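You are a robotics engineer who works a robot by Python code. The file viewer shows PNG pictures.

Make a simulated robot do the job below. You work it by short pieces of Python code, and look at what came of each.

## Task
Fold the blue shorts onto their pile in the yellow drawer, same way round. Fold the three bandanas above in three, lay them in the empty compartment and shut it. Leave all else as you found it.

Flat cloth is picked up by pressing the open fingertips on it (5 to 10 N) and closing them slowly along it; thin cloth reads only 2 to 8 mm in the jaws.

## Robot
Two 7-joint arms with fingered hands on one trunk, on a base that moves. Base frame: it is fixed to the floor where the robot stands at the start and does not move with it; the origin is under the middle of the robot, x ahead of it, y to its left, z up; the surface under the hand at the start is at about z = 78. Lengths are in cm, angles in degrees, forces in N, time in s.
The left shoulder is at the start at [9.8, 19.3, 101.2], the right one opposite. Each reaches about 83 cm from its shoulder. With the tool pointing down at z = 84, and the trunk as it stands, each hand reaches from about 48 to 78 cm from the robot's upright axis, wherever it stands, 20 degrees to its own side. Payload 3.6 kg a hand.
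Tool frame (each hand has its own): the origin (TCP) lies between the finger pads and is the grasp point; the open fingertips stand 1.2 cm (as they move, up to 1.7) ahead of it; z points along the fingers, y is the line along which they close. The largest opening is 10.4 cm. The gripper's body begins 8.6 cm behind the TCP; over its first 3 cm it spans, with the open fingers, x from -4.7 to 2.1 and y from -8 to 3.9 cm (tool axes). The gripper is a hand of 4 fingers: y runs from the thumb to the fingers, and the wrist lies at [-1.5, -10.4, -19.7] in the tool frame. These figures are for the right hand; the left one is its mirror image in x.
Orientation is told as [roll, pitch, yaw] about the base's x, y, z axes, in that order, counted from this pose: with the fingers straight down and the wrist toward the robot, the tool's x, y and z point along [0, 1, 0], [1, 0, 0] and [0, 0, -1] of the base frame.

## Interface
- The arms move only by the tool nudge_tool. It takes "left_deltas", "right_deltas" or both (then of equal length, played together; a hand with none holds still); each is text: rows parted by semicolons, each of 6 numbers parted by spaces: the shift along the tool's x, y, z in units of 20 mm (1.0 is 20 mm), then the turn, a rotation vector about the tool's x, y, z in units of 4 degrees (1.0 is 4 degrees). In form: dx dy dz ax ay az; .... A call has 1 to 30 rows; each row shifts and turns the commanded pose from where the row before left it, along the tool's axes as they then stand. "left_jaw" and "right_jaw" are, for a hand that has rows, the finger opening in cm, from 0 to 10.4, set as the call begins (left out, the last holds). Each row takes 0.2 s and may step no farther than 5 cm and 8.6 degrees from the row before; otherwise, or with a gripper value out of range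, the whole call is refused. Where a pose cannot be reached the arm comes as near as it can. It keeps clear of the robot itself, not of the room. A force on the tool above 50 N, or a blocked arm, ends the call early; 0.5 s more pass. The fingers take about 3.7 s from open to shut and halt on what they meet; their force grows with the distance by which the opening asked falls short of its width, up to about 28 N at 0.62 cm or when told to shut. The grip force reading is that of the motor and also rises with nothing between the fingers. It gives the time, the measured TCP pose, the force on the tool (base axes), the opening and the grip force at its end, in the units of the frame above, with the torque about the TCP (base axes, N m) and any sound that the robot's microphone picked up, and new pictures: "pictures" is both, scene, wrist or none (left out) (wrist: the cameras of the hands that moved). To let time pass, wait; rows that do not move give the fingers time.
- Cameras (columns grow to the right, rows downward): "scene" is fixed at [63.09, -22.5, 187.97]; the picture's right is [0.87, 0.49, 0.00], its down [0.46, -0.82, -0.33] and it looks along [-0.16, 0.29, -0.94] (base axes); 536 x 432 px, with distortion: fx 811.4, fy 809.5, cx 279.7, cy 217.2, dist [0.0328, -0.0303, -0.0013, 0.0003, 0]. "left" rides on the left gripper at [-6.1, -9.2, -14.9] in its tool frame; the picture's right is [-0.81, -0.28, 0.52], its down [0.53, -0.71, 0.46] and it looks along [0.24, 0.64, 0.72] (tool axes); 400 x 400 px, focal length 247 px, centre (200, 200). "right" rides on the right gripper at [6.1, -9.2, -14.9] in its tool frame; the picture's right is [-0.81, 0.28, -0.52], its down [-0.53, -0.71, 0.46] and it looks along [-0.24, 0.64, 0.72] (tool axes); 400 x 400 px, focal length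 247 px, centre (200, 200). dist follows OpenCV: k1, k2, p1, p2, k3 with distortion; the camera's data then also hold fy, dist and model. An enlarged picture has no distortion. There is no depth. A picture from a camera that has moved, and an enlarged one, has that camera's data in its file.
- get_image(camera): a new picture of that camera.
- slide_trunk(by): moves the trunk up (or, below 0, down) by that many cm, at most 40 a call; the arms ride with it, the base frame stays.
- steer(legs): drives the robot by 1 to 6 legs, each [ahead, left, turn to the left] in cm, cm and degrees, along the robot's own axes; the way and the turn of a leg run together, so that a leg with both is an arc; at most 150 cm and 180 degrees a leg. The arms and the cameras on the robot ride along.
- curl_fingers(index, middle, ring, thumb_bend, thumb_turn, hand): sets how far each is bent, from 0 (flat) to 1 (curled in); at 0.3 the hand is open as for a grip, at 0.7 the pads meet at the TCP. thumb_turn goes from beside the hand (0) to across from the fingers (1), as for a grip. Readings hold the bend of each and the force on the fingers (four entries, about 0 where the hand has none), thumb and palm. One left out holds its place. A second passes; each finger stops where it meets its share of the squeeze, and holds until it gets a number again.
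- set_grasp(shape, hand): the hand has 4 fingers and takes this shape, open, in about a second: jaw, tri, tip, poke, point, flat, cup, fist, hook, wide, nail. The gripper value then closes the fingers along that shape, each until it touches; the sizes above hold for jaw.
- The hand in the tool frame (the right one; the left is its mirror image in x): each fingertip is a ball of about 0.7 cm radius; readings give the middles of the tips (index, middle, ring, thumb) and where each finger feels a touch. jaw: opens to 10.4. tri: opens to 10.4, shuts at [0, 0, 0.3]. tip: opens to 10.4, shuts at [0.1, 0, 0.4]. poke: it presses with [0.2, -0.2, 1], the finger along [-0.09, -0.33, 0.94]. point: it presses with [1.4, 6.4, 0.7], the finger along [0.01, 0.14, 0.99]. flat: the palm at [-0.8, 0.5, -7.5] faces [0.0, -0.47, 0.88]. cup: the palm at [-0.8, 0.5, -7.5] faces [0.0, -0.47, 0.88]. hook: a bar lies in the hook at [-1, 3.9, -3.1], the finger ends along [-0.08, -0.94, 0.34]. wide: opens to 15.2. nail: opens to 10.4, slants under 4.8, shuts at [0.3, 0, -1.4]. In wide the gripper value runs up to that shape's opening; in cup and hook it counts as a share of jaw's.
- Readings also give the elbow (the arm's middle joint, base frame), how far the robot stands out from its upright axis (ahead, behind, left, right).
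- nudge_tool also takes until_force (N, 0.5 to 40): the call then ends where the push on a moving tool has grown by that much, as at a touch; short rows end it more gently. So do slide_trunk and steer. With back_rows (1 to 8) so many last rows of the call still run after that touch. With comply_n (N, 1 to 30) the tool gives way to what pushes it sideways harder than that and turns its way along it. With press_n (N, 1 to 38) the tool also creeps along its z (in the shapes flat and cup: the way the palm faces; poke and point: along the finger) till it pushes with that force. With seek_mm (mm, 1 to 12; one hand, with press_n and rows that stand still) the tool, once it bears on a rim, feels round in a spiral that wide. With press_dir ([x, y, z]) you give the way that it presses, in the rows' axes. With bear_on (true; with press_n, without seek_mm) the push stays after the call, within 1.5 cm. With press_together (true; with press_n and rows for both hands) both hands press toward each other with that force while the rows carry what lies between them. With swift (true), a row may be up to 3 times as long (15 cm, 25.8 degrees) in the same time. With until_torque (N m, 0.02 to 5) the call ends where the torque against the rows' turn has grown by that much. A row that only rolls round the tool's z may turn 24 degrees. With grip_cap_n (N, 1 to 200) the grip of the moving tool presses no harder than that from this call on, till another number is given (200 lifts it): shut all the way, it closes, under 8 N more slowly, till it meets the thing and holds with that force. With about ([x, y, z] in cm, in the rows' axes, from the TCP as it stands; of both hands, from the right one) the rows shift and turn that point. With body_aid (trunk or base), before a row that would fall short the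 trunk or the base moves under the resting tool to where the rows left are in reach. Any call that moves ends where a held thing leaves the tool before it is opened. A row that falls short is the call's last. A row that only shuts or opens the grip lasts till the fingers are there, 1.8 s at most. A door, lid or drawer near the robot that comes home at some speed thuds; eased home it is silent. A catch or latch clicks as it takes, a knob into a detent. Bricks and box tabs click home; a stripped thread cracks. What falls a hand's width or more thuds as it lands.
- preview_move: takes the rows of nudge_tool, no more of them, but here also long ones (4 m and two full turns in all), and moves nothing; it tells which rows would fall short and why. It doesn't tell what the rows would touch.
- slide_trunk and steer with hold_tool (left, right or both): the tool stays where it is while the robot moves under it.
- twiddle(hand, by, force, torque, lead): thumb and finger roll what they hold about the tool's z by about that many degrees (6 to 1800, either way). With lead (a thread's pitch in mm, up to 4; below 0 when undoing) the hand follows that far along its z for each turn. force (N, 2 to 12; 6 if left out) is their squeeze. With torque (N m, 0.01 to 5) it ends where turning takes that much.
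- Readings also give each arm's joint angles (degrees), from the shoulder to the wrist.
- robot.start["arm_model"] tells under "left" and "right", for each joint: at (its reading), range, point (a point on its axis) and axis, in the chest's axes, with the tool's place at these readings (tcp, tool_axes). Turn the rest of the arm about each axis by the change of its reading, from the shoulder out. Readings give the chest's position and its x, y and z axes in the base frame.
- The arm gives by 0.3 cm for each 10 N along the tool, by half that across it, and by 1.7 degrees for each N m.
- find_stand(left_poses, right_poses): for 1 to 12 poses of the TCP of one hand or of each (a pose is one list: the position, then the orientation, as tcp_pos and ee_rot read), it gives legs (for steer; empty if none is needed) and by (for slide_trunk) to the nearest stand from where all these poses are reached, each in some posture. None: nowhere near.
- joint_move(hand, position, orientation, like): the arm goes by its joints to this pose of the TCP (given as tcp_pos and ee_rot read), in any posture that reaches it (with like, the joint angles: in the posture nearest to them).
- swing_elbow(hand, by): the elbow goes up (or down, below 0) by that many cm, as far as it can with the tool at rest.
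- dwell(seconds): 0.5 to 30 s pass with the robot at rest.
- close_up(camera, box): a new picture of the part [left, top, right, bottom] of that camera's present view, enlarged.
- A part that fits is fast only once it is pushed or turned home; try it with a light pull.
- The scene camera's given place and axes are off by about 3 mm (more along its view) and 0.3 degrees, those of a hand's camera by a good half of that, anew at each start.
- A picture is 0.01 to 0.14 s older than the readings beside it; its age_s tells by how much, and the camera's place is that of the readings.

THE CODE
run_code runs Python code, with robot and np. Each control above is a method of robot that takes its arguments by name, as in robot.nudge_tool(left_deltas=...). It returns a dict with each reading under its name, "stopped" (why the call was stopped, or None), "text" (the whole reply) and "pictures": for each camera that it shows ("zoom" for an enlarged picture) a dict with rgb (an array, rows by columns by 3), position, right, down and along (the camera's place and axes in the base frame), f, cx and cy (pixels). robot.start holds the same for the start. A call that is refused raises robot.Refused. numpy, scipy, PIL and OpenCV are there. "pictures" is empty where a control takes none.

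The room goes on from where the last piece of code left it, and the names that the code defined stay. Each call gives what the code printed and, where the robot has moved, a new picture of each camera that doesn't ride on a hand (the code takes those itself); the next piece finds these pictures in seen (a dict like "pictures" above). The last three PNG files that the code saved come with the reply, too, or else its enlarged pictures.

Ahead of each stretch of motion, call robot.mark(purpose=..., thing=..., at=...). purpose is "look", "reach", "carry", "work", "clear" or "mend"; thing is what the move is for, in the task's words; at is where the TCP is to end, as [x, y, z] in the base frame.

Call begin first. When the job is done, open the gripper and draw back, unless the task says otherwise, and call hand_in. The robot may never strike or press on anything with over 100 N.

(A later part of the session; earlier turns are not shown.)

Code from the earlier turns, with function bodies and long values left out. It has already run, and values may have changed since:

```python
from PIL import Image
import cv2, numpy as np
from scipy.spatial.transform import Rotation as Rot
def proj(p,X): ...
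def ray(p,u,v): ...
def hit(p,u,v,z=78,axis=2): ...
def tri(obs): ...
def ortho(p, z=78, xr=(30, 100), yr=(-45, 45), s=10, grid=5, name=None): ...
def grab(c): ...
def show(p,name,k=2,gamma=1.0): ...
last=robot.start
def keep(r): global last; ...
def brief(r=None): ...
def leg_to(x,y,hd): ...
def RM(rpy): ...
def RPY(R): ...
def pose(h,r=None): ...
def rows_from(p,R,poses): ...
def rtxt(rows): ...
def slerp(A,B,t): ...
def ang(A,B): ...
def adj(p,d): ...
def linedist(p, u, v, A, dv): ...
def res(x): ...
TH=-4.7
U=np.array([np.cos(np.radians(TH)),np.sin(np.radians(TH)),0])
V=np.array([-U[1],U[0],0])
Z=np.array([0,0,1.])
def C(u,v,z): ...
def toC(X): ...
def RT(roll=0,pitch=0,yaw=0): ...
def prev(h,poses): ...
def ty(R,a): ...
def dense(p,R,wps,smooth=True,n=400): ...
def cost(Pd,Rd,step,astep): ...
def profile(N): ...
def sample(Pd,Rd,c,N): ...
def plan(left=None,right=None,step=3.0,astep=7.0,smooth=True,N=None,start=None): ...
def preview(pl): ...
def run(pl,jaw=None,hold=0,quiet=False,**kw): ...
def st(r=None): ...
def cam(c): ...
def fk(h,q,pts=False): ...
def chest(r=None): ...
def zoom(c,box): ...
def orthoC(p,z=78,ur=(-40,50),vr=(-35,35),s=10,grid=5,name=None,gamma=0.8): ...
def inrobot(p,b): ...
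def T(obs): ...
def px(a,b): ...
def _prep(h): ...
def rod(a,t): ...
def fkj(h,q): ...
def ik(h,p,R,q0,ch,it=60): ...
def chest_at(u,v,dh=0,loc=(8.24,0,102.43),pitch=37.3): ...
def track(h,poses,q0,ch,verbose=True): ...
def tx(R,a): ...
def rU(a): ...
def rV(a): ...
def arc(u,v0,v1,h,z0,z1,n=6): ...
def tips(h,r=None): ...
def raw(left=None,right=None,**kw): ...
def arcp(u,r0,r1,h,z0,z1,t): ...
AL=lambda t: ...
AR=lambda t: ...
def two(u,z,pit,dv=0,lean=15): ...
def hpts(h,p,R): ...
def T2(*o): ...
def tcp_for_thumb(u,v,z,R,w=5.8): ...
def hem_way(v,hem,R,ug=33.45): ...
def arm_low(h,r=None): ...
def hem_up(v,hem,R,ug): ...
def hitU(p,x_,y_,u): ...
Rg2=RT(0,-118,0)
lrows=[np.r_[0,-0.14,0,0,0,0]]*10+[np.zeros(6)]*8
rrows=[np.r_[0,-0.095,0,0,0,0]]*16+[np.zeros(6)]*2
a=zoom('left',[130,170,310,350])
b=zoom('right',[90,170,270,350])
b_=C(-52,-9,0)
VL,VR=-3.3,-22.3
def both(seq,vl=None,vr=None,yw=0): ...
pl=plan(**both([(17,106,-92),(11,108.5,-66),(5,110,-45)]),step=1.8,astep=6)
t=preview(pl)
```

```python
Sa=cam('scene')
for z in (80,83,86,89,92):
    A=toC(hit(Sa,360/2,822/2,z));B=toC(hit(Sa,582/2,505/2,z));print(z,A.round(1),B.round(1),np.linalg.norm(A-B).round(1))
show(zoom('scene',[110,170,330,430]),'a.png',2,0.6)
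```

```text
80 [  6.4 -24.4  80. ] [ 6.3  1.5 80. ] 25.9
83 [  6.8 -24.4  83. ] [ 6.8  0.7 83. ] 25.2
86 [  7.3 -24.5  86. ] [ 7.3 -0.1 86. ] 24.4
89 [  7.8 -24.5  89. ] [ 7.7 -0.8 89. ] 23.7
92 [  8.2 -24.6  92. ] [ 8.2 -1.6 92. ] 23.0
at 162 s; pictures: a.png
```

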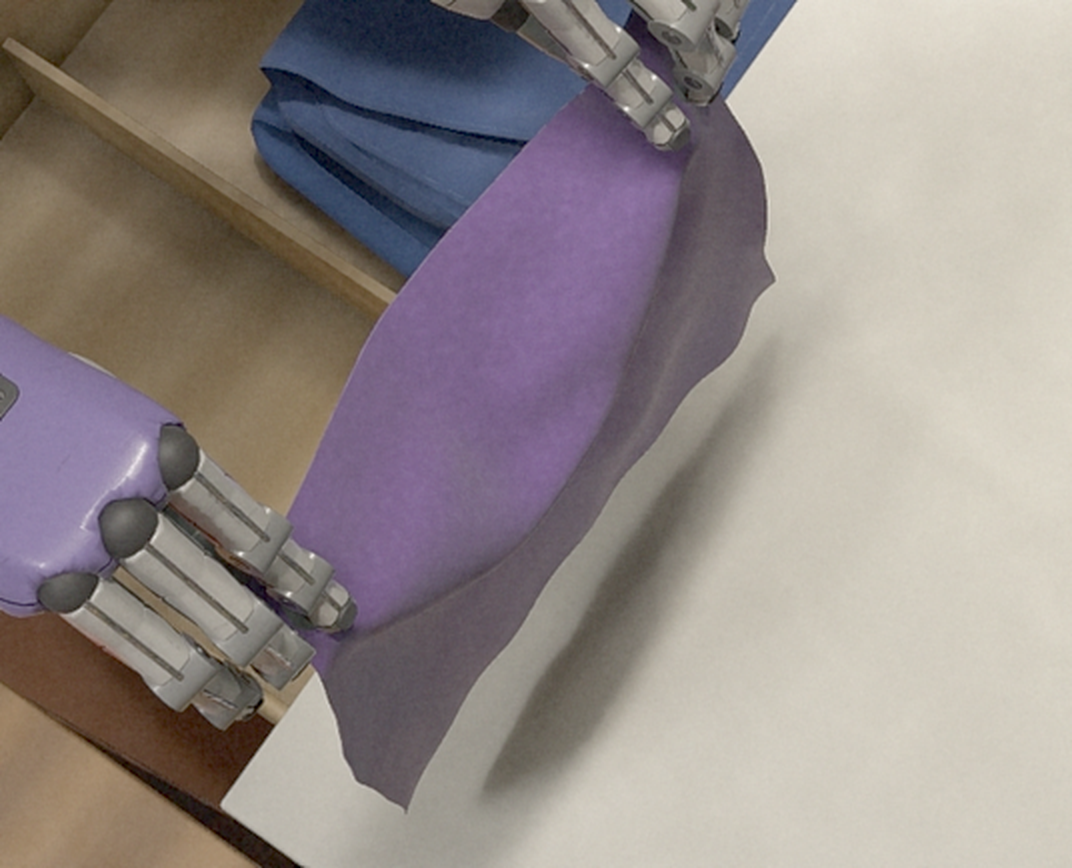

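```python
VL,VR=-2.6,-22.9
robot.mark(purpose='work',thing='purple bandana',at=C(24,VL,88).round(1).tolist())
pl=plan(**both([(5,105,-32),(7,102.8,-27),(11.5,100,-24),(17,95.5,-22),(21.5,90.5,-20)]),step=1.6,astep=5)
t=preview(pl);print(len(pl['left']),t)
if 'every row' in t:
    r=run(pl)
    La=cam('left');Ra=cam('right');show(La,'a.png',2,0.6);show(Ra,'b.png',2,0.6);Sa=cam('scene');orthoC(Sa,z=78.2,ur=(-3,40),vr=(-30,10),s=18,name='c.png')
```

```text
20 every row is in reach
t 166.7 base [-9.71, -0.06, -4.6] trunk [-24.1, 29.5] stopped: None
  left uvz [21.58 -2.68 90.61] rpy [  0.1 -20.6  -0.2] F [-0.1, -0.1, -0.1] w 0.0 gf 28.0 q [109, 21, -54, 85, 24, -78, 48]
  right uvz [ 21.53 -23.04  90.42] rpy [ -0.2 -20.1  -0.2] F [0.4, -0.1, -0.1] w 0.0 gf 27.7 q [129, 36, -85, 87, 43, -62, 61]
  >> left joints allow a turn about the tool's z of: [90.0, -80.0] | right joints allow a turn about the tool's z of: [100.0, -90.0] | stops so far: 1
at 167 s; pictures: scene, a.png, b.png, c.png
```

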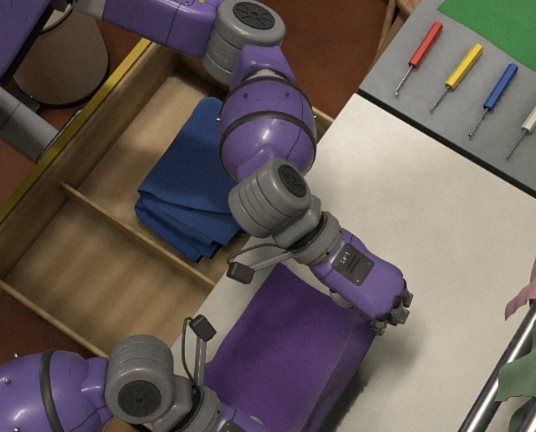

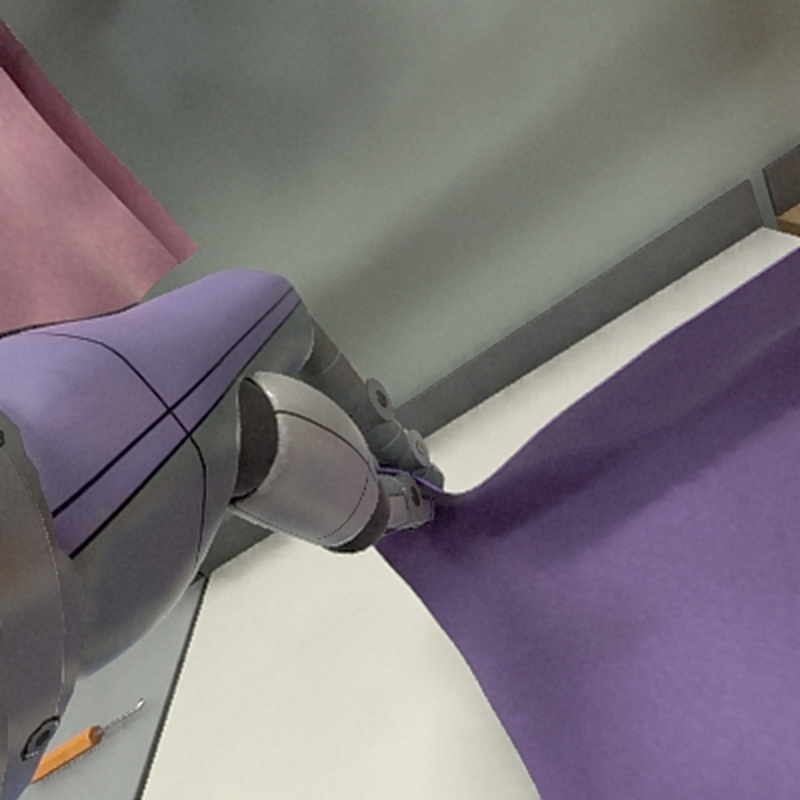

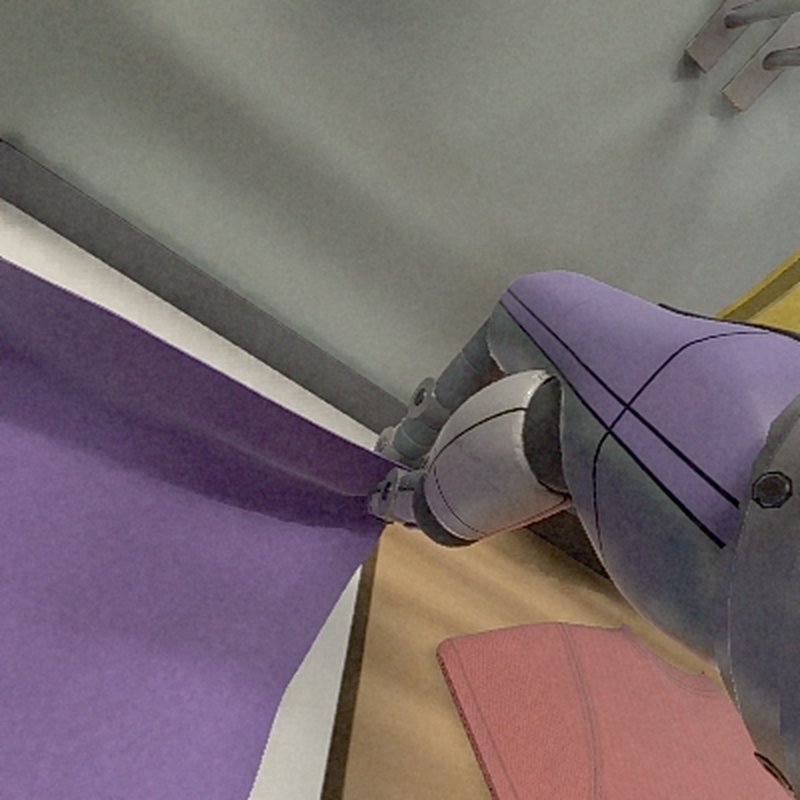

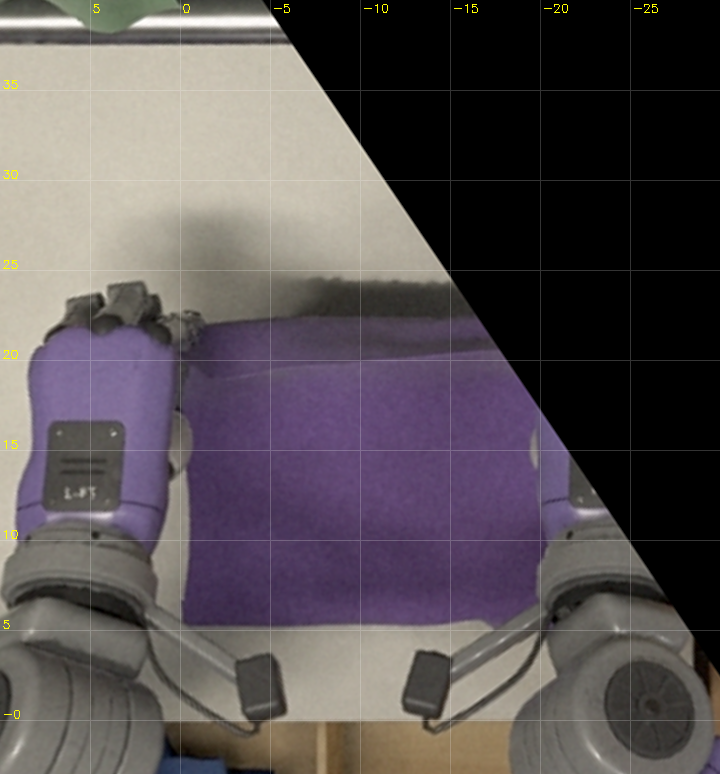

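```python
print('right edge',toC(hit(Ra,250/2,800/2,78.3)).round(1),'left edge',toC(hit(La,540/2,800/2,78.3)).round(1))
pl=plan(**both([(24,87.8,-18),(24.8,85.8,-20),(22.5,84.2,-27),(19.6,82.4,-33),(17.9,80.9,-35)]),step=1.3,astep=5)
t=preview(pl);print(len(pl['left']),t)
if 'every row' in t:
    r=run(pl)
    La=cam('left');Ra=cam('right');show(La,'a.png',2,0.6);show(Ra,'b.png',2,0.6);Sa=cam('scene');orthoC(Sa,z=78.4,ur=(-3,40),vr=(-30,10),s=18,name='c.png')
```

```text
right edge [ 15.8 -25.2  78.3] left edge [16.1  0.  78.3]
14 every row is in reach
t 170.0 base [-9.71, -0.06, -4.6] trunk [-24.1, 29.5] stopped: None
  left uvz [17.84 -2.54 80.91] rpy [ -0.  -34.3   0.1] F [0.2, -0.1, -0.2] w 0.0 gf 27.7 q [91, 28, -60, 101, -3, -68, 65]
  right uvz [ 17.84 -22.85  80.96] rpy [  0.3 -34.7  -0.2] F [0.1, -0.1, -0.1] w 0.0 gf 28.0 q [112, 43, -88, 104, 4, -61, 87]
  >> left joints allow a turn about the tool's z of: [70.0, -160.0] | right joints allow a turn about the tool's z of: [130.0, -70.0] | stops so far: 1
at 170 s; pictures: scene, a.png, b.png, c.png
```

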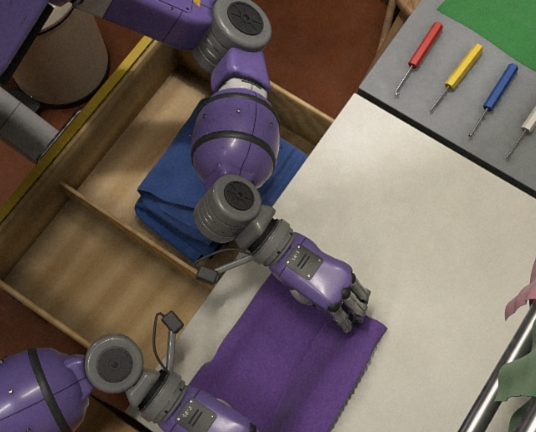

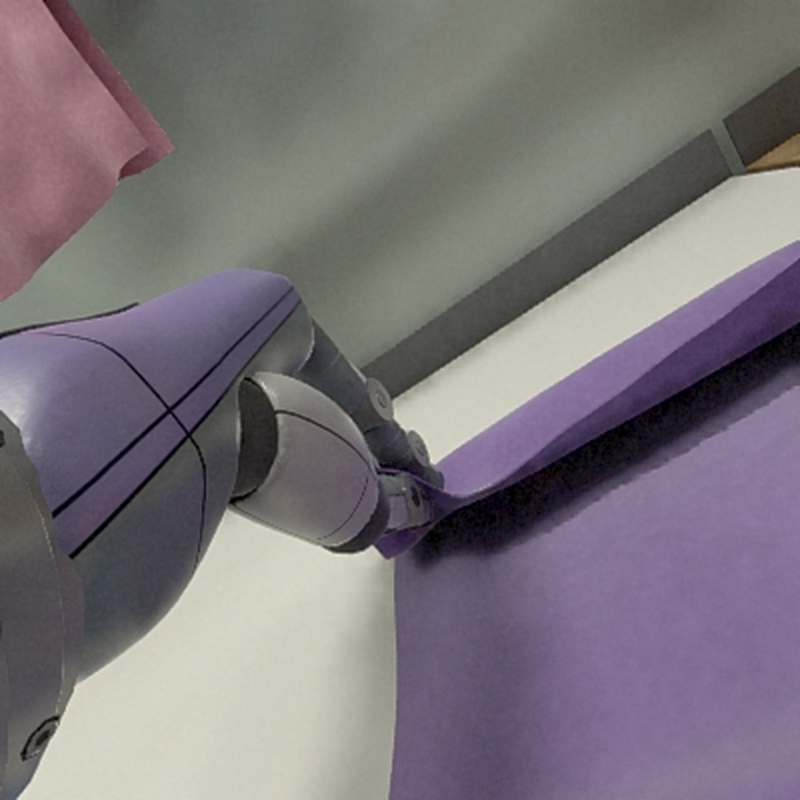

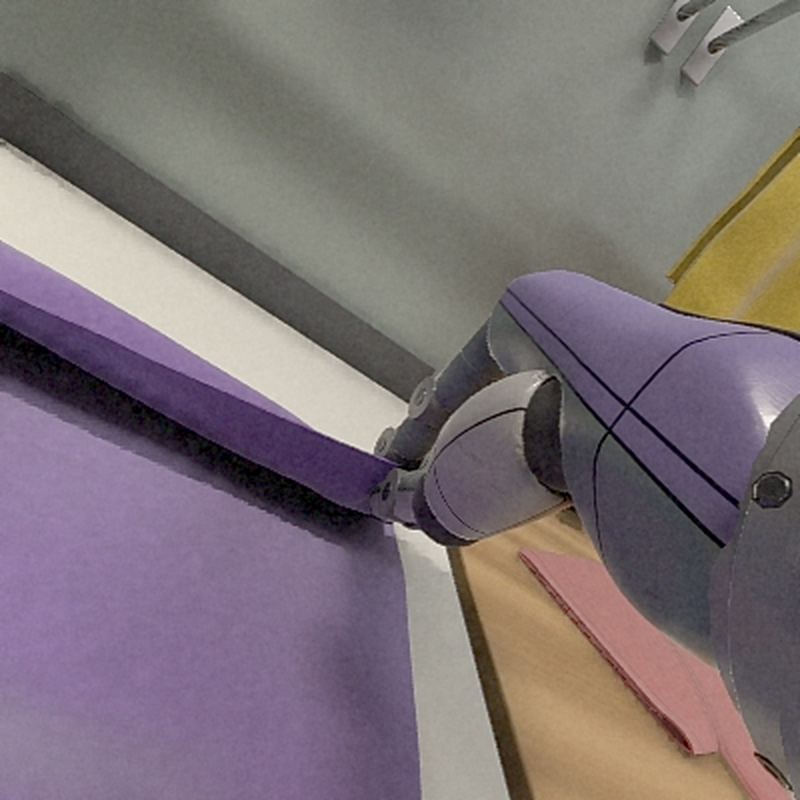

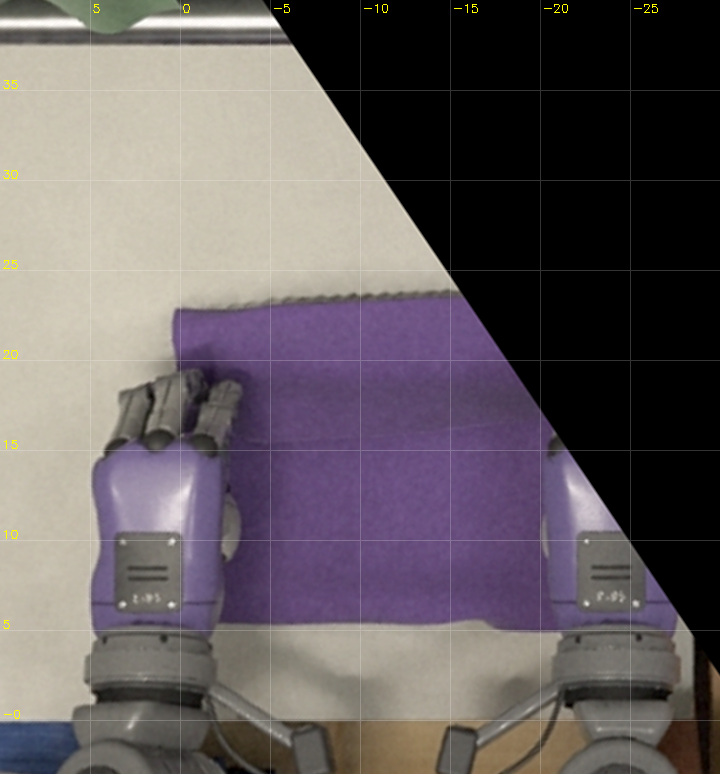

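```python
seq=[(17.7,81.0,-35),(17.5,81.1,-35),(17.2,81.3,-35),(16.8,81.5,-35),(16.2,81.7,-34),(15.3,82,-32),(14,82.6,-28),(12.4,83.3,-22),(10.6,83.8,-15),(8.9,83.9,-9),(7.6,83.6,-4),(7.0,83.2,-2)]
bl=both(seq);bl['right']=[(q-0.5*U*max(0,1-i/8),R) for i,(q,R) in enumerate(bl['right'])]
t=preview(bl);print(t)
if 'every row' in t:
    r=run(bl,jaw={'left':3.6,'right':3.6})
    La=cam('left');Ra=cam('right');show(La,'a.png',2,0.6);show(Ra,'b.png',2,0.6);Sa=cam('scene')
    Image.fromarray(np.hstack([orthoC(p,z=78.4,ur=(-1,30),vr=(-29,4),s=14,gamma=0.6) for p in (Sa,La,Ra)])).save('c.png')
```

```text
every row is in reach
t 173.0 base [-9.71, -0.06, -4.6] trunk [-24.1, 29.5] stopped: None
  left uvz [ 6.99 -2.66 83.14] rpy [-0.2 -2.2  0.1] F [0.2, -0.1, 0.0] w 3.59 gf 0.0 q [98, 27, -51, 110, 34, -101, 56]
  right uvz [  6.99 -22.83  83.2 ] rpy [ 0. -2. -0.] F [0.4, -0.3, -0.1] w 3.67 gf 0.1 q [125, 46, -85, 112, 54, -78, 69]
  >> left joints allow a turn about the tool's z of: [160.0, -140.0] | right joints allow a turn about the tool's z of: [130.0, -200.0] | stops so far: 1
at 173 s; pictures: scene, a.png, b.png, c.png
```

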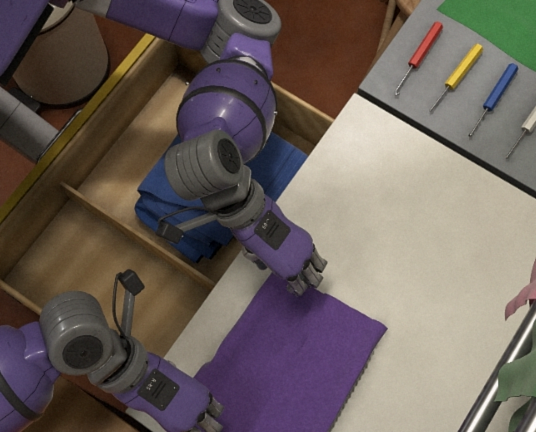

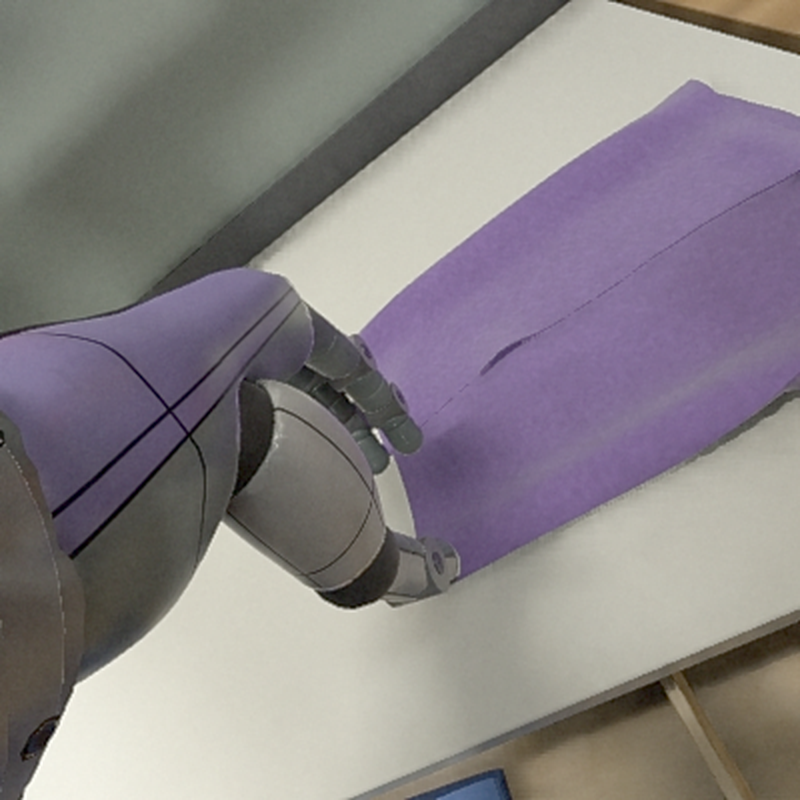

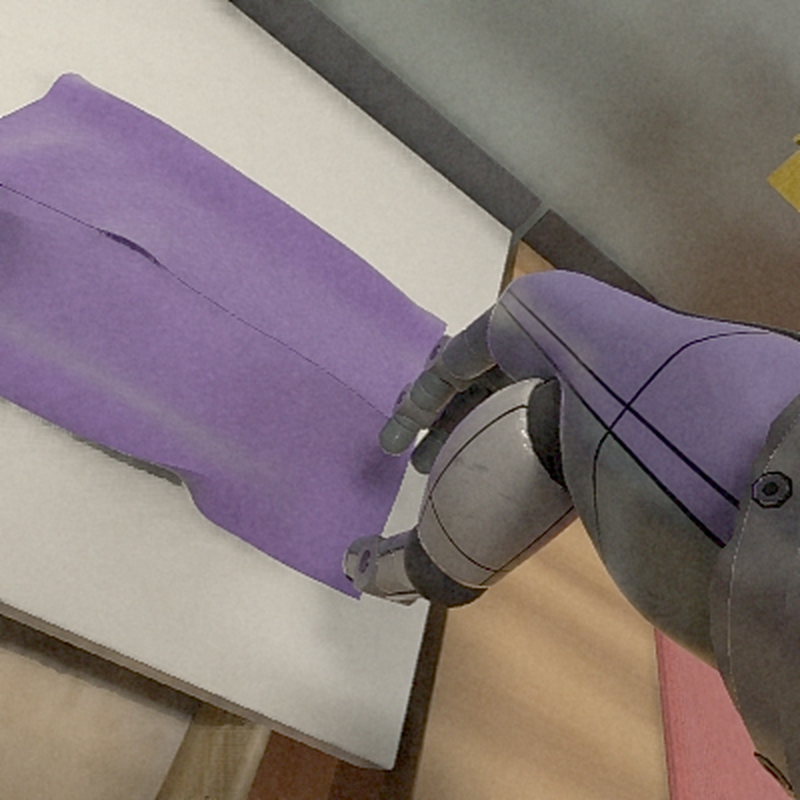

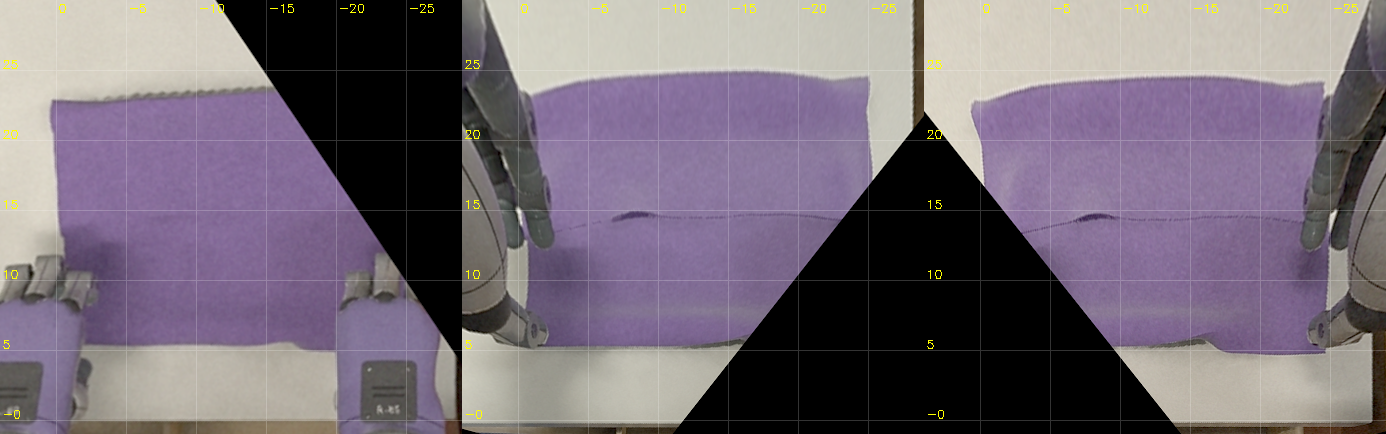

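```python
show(zoom('right',[20,170,200,320]),'c.png',2,0.6)
Rv=RT(0,-2,0)
robot.mark(purpose='reach',thing='purple bandana',at=C(7,-2.7,79.3).round(1).tolist())
r=run(plan(left=[(C(7.1,-2.8,79.5),Rv)],right=[(C(6.7,-22.6,79.5),Rv)],step=1.2))
r=raw([np.zeros(6)]*3,[np.zeros(6)]*3,press_n=6);print(tips('left'),tips('right'))
robot.mark(purpose='work',thing='purple bandana',at=C(20.4,-2.7,80.2).round(1).tolist())
rows=[np.r_[0,0.135,0,0,0,0]]*6+[np.zeros(6)]*3
r=raw(rows,rows,left_jaw=0,right_jaw=0,press_n=6);print(tips('left'),tips('right'))
a=zoom('left',[140,180,290,330]);show(a,'a.png',2,0.6);b=zoom('right',[110,180,260,330]);show(b,'b.png',2,0.6)
```

```text
t 174.6 base [-9.71, -0.06, -4.6] trunk [-24.1, 29.5] stopped: None
  left uvz [ 7.13 -2.78 79.54] rpy [-0.2 -2.3  0.1] F [0.2, -0.1, 0.0] w 3.59 gf 0.0 q [95, 28, -54, 109, 31, -96, 57]
  right uvz [  6.76 -22.67  79.47] rpy [ 0. -2. -0.] F [0.5, -0.1, 0.3] w 3.67 gf 0.0 q [120, 46, -86, 113, 49, -76, 71]
  >> left joints allow a turn about the tool's z of: [160.0, -130.0] | right joints allow a turn about the tool's z of: [130.0, -200.0] | stops so far: 1
t 175.6 base [-9.71, -0.06, -4.7] trunk [-24.1, 29.5] stopped: None
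  left uvz [ 7.08 -2.77 79.26] rpy [-0.  -2.1  0.2] F [-0.3, -0.1, 6.7] w 3.63 gf 0.1 q [94, 28, -54, 109, 31, -96, 57]
  right uvz [  6.71 -22.62  79.25] rpy [ 0.1 -2.  -0. ] F [-0.4, -0.4, 7.4] w 3.71 gf 0.0 q [120, 46, -86, 112, 48, -76, 71]
[[ 9.630e+00 -3.320e+00  7.893e+01]
 [ 9.610e+00 -1.720e+00  7.897e+01]
 [ 9.610e+00  7.000e-02  7.934e+01]
 [ 4.460e+00 -2.810e+00  7.885e+01]] [[  9.27 -21.98  78.95]
 [  9.14 -23.64  78.86]
 [  9.2  -25.28  79.34]
 [  4.19 -22.58  78.83]]
t 177.9 base [-9.71, -0.06, -4.6] trunk [-24.1, 29.5] stopped: None
  left uvz [ 8.75 -2.81 79.27] rpy [ 0.1 -2.3  0.2] F [-0.4, -0.1, 5.2] w 0.0 gf 27.3 q [96, 27, -54, 105, 31, -94, 55]
  right uvz [  8.31 -22.6   79.33] rpy [-0.  -2.1  0. ] F [-0.8, 0.9, 4.8] w 0.0 gf 28.2 q [120, 44, -86, 109, 49, -74, 69]
[[ 8.920e+00 -3.530e+00  7.889e+01]
 [ 9.080e+00 -2.010e+00  7.892e+01]
 [ 8.740e+00  4.000e-02  7.912e+01]
 [ 8.160e+00 -2.700e+00  7.896e+01]] [[  8.26 -21.97  79.  ]
 [  8.42 -23.72  78.81]
 [  8.23 -25.42  79.22]
 [  7.6  -22.66  78.85]]
at 178 s; pictures: scene, c.png, a.png, b.png
```

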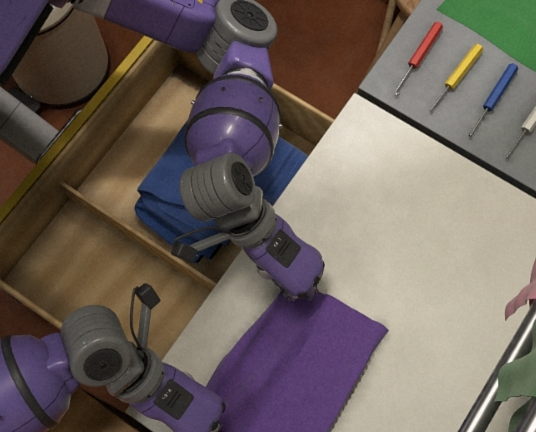

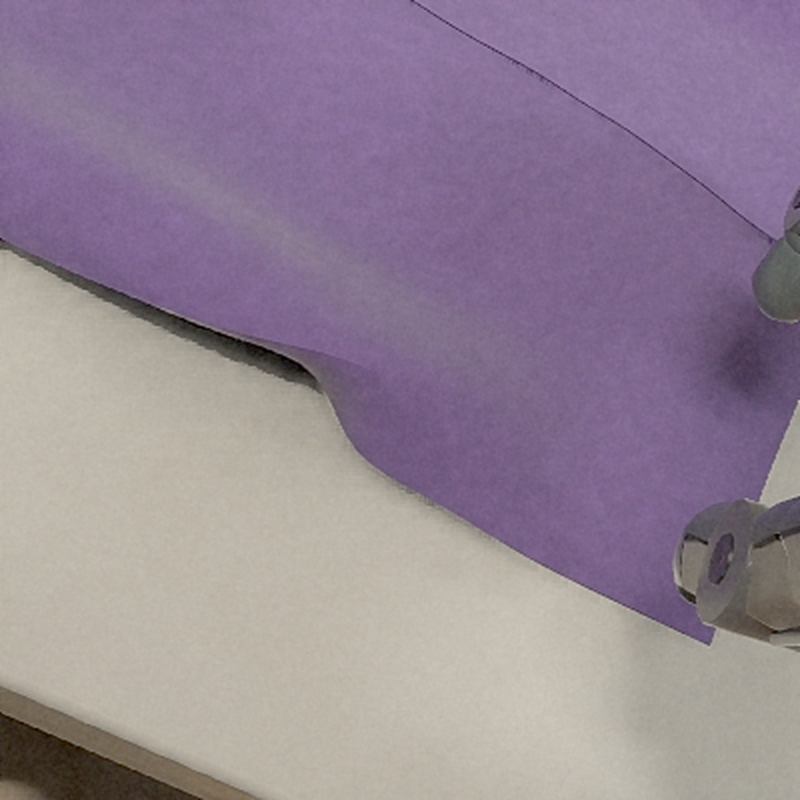

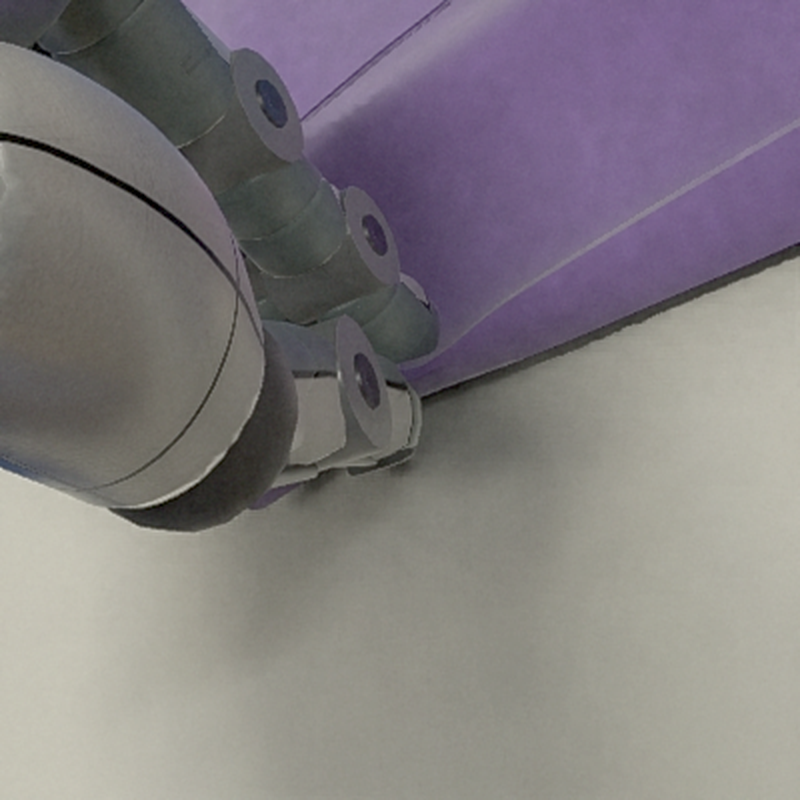

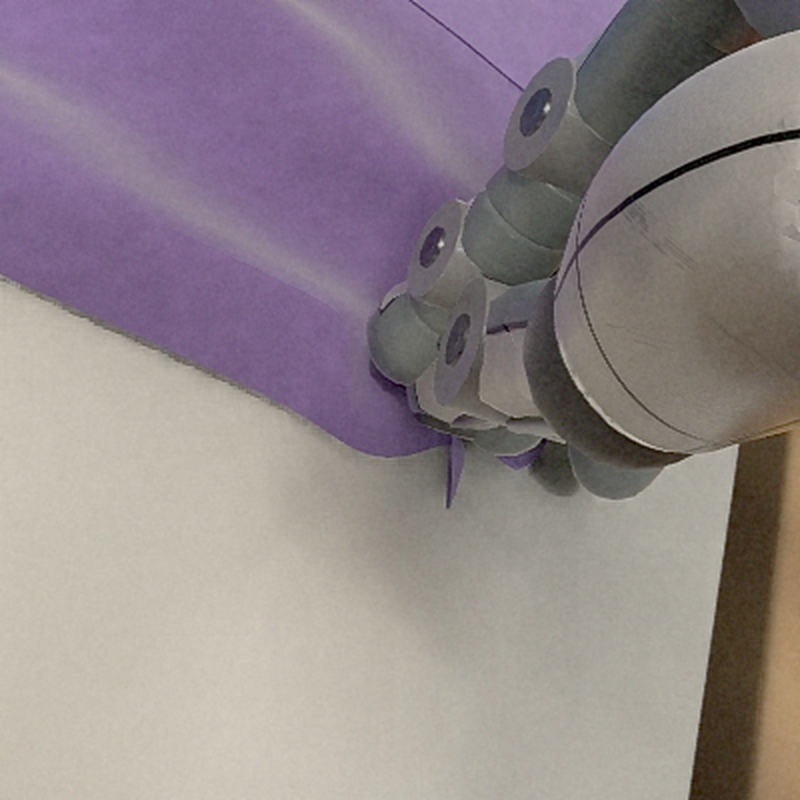

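```python
np.set_printoptions(suppress=True)
VL,VR=-2.8,-22.7
def bothu(seq,dr=0): 
    d=both(seq);d['right']=[(q+dr*U,R) for q,R in d['right']];return d
r=run(bothu([(8.8,79.8,-2),(9.0,80.8,-2),(9.5,81.8,-2),(10.3,82.7,-2),(11,83.2,-2)],-0.3))
La=cam('left');Ra=cam('right');show(La,'a.png',2,0.6);show(Ra,'b.png',2,0.6)
print(last['right_fingertips'])
```

```text
t 179.6 base [-9.71, -0.06, -4.6] trunk [-24.1, 29.5] stopped: None
  left uvz [11.05 -2.75 82.88] rpy [-0.2 -1.8 -0.3] F [-0.3, -0.4, -0.1] w 0.0 gf 27.9 q [100, 24, -52, 99, 34, -95, 51]
  right uvz [ 10.72 -22.76  82.83] rpy [ 0. -2. -0.] F [0.2, -0.2, -0.2] w 0.0 gf 7.5 q [123, 42, -83, 103, 54, -76, 63]
  >> left joints allow a turn about the tool's z of: [120.0, -110.0] | right joints allow a turn about the tool's z of: [130.0, -130.0] | stops so far: 1
[[0.72, 0.4, 0.53], [-1.1, 0.13, 0.24], [-2.8, 0.31, 0.06], [-0.06, -0.24, 0.2]]
at 180 s; pictures: scene, a.png, b.png
```

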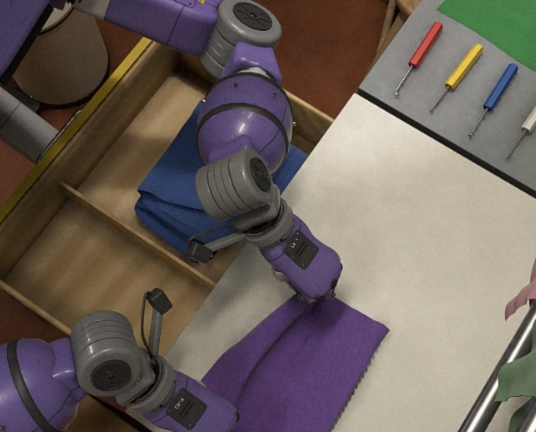

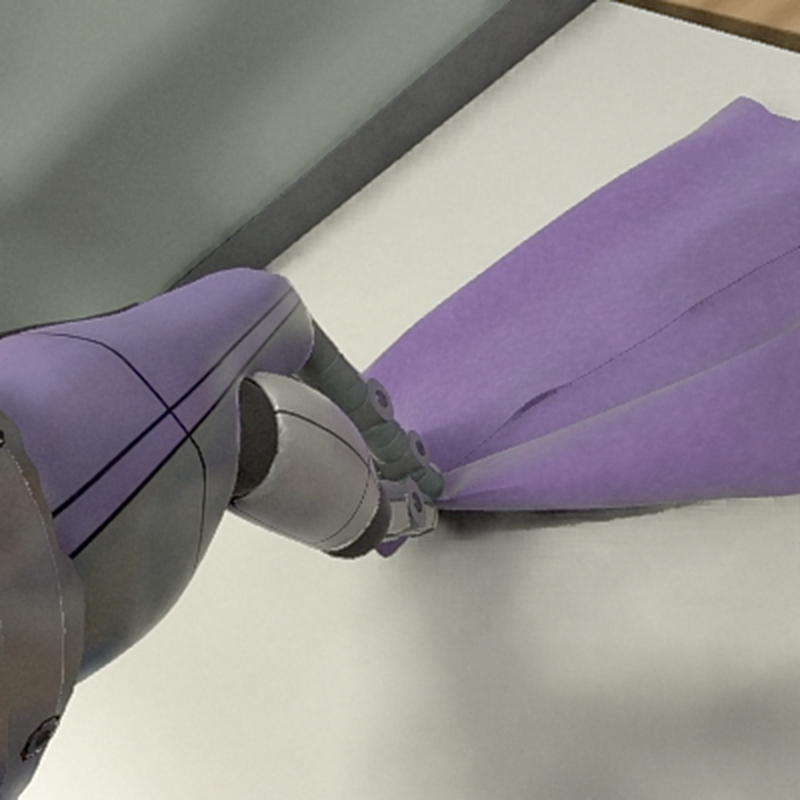

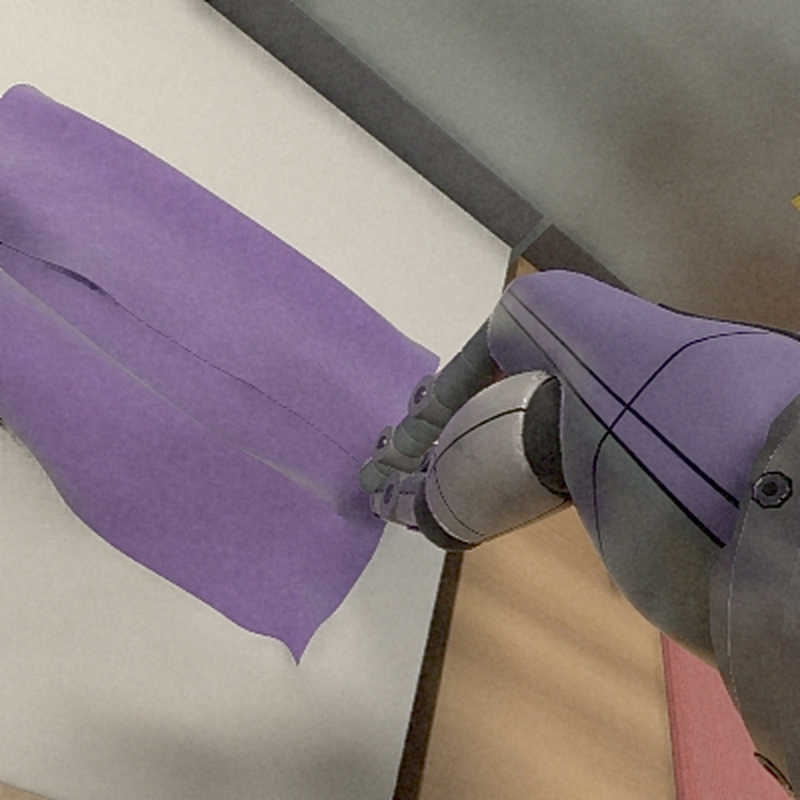

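```python
print([toC(hit(Ra,x_/2,y_/2,78.3)).round(1).tolist() for x_,y_ in [(297,664),(275,637),(200,593),(130,555),(345,595),(380,535)]])
show(zoom('right',[90,220,230,360]),'a.png',2,0.6)
orthoC(Ra,z=78.3,ur=(-1,30),vr=(-29,4),s=20,gamma=0.6,name='b.png');None
```

```text
[[5.3, -23.0, 78.3], [5.8, -21.8, 78.3], [6.0, -18.7, 78.3], [6.2, -16.0, 78.3], [8.3, -23.9, 78.3], [11.5, -24.5, 78.3]]
at 180 s; pictures: a.png, b.png
```

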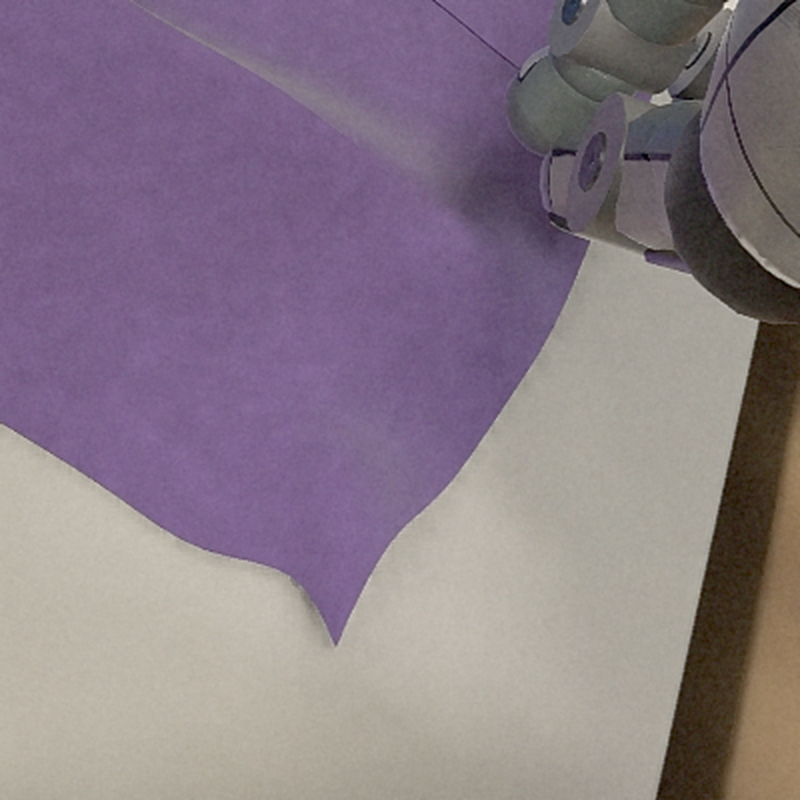

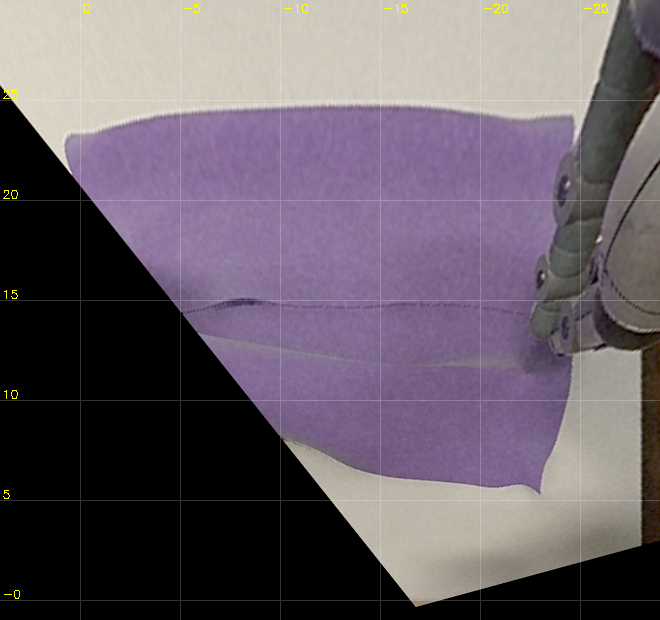

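```python
robot.mark(purpose='mend',thing='purple bandana',at=C(8.2,-21.4,79.3).round(1).tolist())
Rv=RT(0,-0.5,0)
pl=plan(right=[(C(8.6,-21.6,81.8),Rv),(C(8.2,-21.4,79.5),Rv)],N=7)
r=run(pl,jaw={'right':3.6})
t0=np.array(r['right_torque'])
r=raw(right=[np.zeros(6)]*4,press_n=7);print(tips('right'),r['right_finger forces'],'torque',(np.array(r['right_torque'])-t0)@np.array([U,V,Z]).T)
b=zoom('right',[110,180,260,330]);show(b,'b.png',2,0.6)
```

```text
t 181.8 base [-9.71, -0.06, -4.6] trunk [-24.1, 29.5] stopped: None
  left uvz [11.05 -2.76 82.9 ] rpy [-0.2 -1.9 -0.3] F [-0.3, -0.3, -0.3] w 0.0 gf 28.4 q [100, 24, -52, 99, 34, -95, 51]
  right uvz [  8.25 -21.41  79.48] rpy [-0.1 -0.7  0. ] F [0.1, -0.3, 0.1] w 3.59 gf 0.0 q [120, 42, -86, 108, 50, -76, 69]
  >> right joints allow a turn about the tool's z of: [40.0, -150.0] | stops so far: 1
t 182.8 base [-9.71, -0.06, -4.6] trunk [-24.1, 29.5] stopped: None
  left uvz [11.01 -2.77 82.91] rpy [-0.2 -1.9 -0.3] F [-0.2, -0.2, -0.3] w 0.0 gf 28.2 q [100, 24, -52, 99, 34, -95, 51]
  right uvz [  8.26 -21.39  79.19] rpy [ 0.1 -0.7  0. ] F [-0.1, -0.8, 7.9] w 3.78 gf 0.0 q [120, 42, -86, 107, 50, -76, 69]
[[ 10.69 -20.84  78.96]
 [ 10.79 -22.49  78.77]
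 [ 10.77 -24.22  79.21]
 [  5.62 -21.38  78.87]] [0.0, 0.1, 0.0, 0.0, 5.4, 0.0] torque [-0.00969887  0.24001236  0.01      ]
at 183 s; pictures: scene, b.png
```

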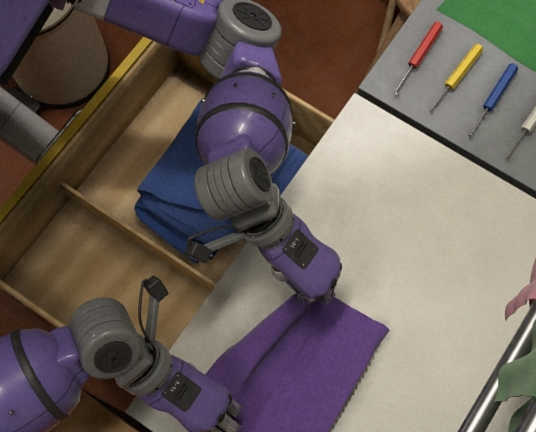

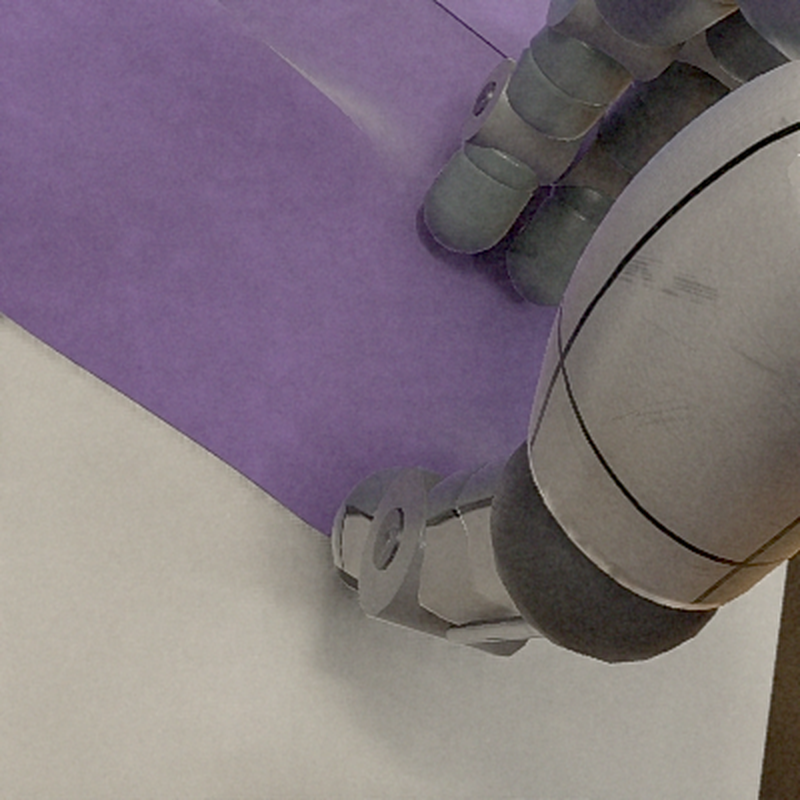

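```python
def rotrow(h,Rw):
    R=pose(h)[1];return np.r_[0,0,0,np.degrees(Rot.from_matrix(R.T@Rw@R).as_rotvec())/4]
r=raw(right=[rotrow('right',rV(3)@rU(-1.5))]+[np.zeros(6)]*3,press_n=7);print(tips('right'),r['right_finger forces'],'torque',(np.array(r['right_torque'])-t0)@np.array([U,V,Z]).T)
```

```text
t 183.9 base [-9.71, -0.06, -4.6] trunk [-24.1, 29.5] stopped: None
  left uvz [11.02 -2.76 82.91] rpy [-0.2 -1.9 -0.3] F [-0.2, -0.2, -0.4] w 0.0 gf 28.5 q [100, 24, -52, 99, 34, -95, 51]
  right uvz [  8.3  -21.42  79.29] rpy [-1.6  1.9 -0.1] F [1.3, -0.6, 6.3] w 3.71 gf 0.0 q [121, 40, -86, 105, 53, -78, 66]
[[ 10.82 -20.8   78.8 ]
 [ 10.81 -22.55  78.79]
 [ 10.81 -24.26  79.28]
 [  5.66 -21.43  79.09]] [4.5, 0.1, 0.0, 0.1, 0.0, 0.0] torque [ 0.03713983 -0.20765508 -0.03      ]
at 184 s; pictures: scene
```

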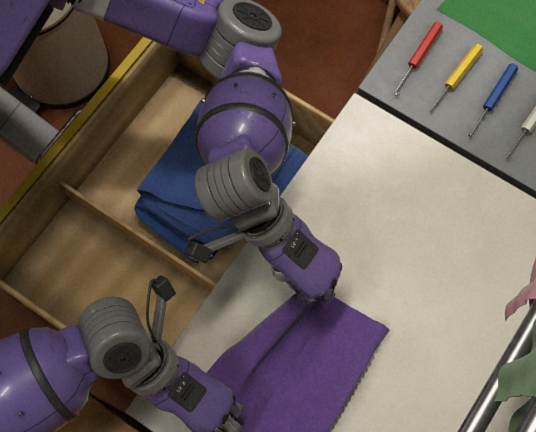

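```python
r=raw(right=[rotrow('right',rV(-2))]+[np.zeros(6)]*2,press_n=7);print(tips('right'),r['right_finger forces'],'torque',(np.array(r['right_torque'])-t0)@np.array([U,V,Z]).T)
rows=[np.r_[0,0.1,0,0,0,0]]*6+[np.zeros(6)]*3
r=raw(right=rows,right_jaw=0,press_n=7,grip_cap_n=10);print(tips('right'),r['right_fingertips'])
b=zoom('right',[110,180,260,330]);show(b,'b.png',2,0.6)
```

```text
t 184.7 base [-9.71, -0.06, -4.6] trunk [-24.1, 29.5] stopped: None
  left uvz [11.02 -2.75 82.91] rpy [-0.2 -1.9 -0.3] F [-0.1, -0.2, -0.4] w 0.0 gf 27.3 q [100, 24, -52, 99, 34, -95, 51]
  right uvz [  8.34 -21.42  79.19] rpy [-1.2 -0.1 -0.1] F [0.4, 0.1, 6.2] w 3.71 gf 0.1 q [120, 41, -86, 106, 50, -77, 68]
[[ 10.87 -20.79  78.79]
 [ 10.86 -22.54  78.77]
 [ 10.85 -24.25  79.24]
 [  5.7  -21.42  78.9 ]] [2.9, 0.0, 0.0, 0.0, 0.1, 0.0] torque [-0.01091951 -0.11126888 -0.05      ]
t 187.0 base [-9.71, -0.06, -4.6] trunk [-24.1, 29.5] stopped: None
  left uvz [11.01 -2.76 82.91] rpy [-0.2 -1.9 -0.3] F [-0.2, -0.2, -0.3] w 0.0 gf 27.9 q [100, 24, -52, 99, 34, -95, 51]
  right uvz [  9.44 -21.37  79.24] rpy [-1.5  0.2 -0.1] F [0.5, 0.1, 6.1] w 0.0 gf 10.1 q [120, 40, -85, 103, 51, -77, 66]
[[  9.37 -20.77  78.85]
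 [  9.54 -22.58  78.88]
 [  9.49 -24.21  79.28]
 [  8.63 -21.35  78.89]] [[0.61, -0.07, 0.37], [-1.2, 0.1, 0.39], [-2.84, 0.05, 0.03], [0.03, -0.81, 0.35]]
at 187 s; pictures: scene, b.png
```

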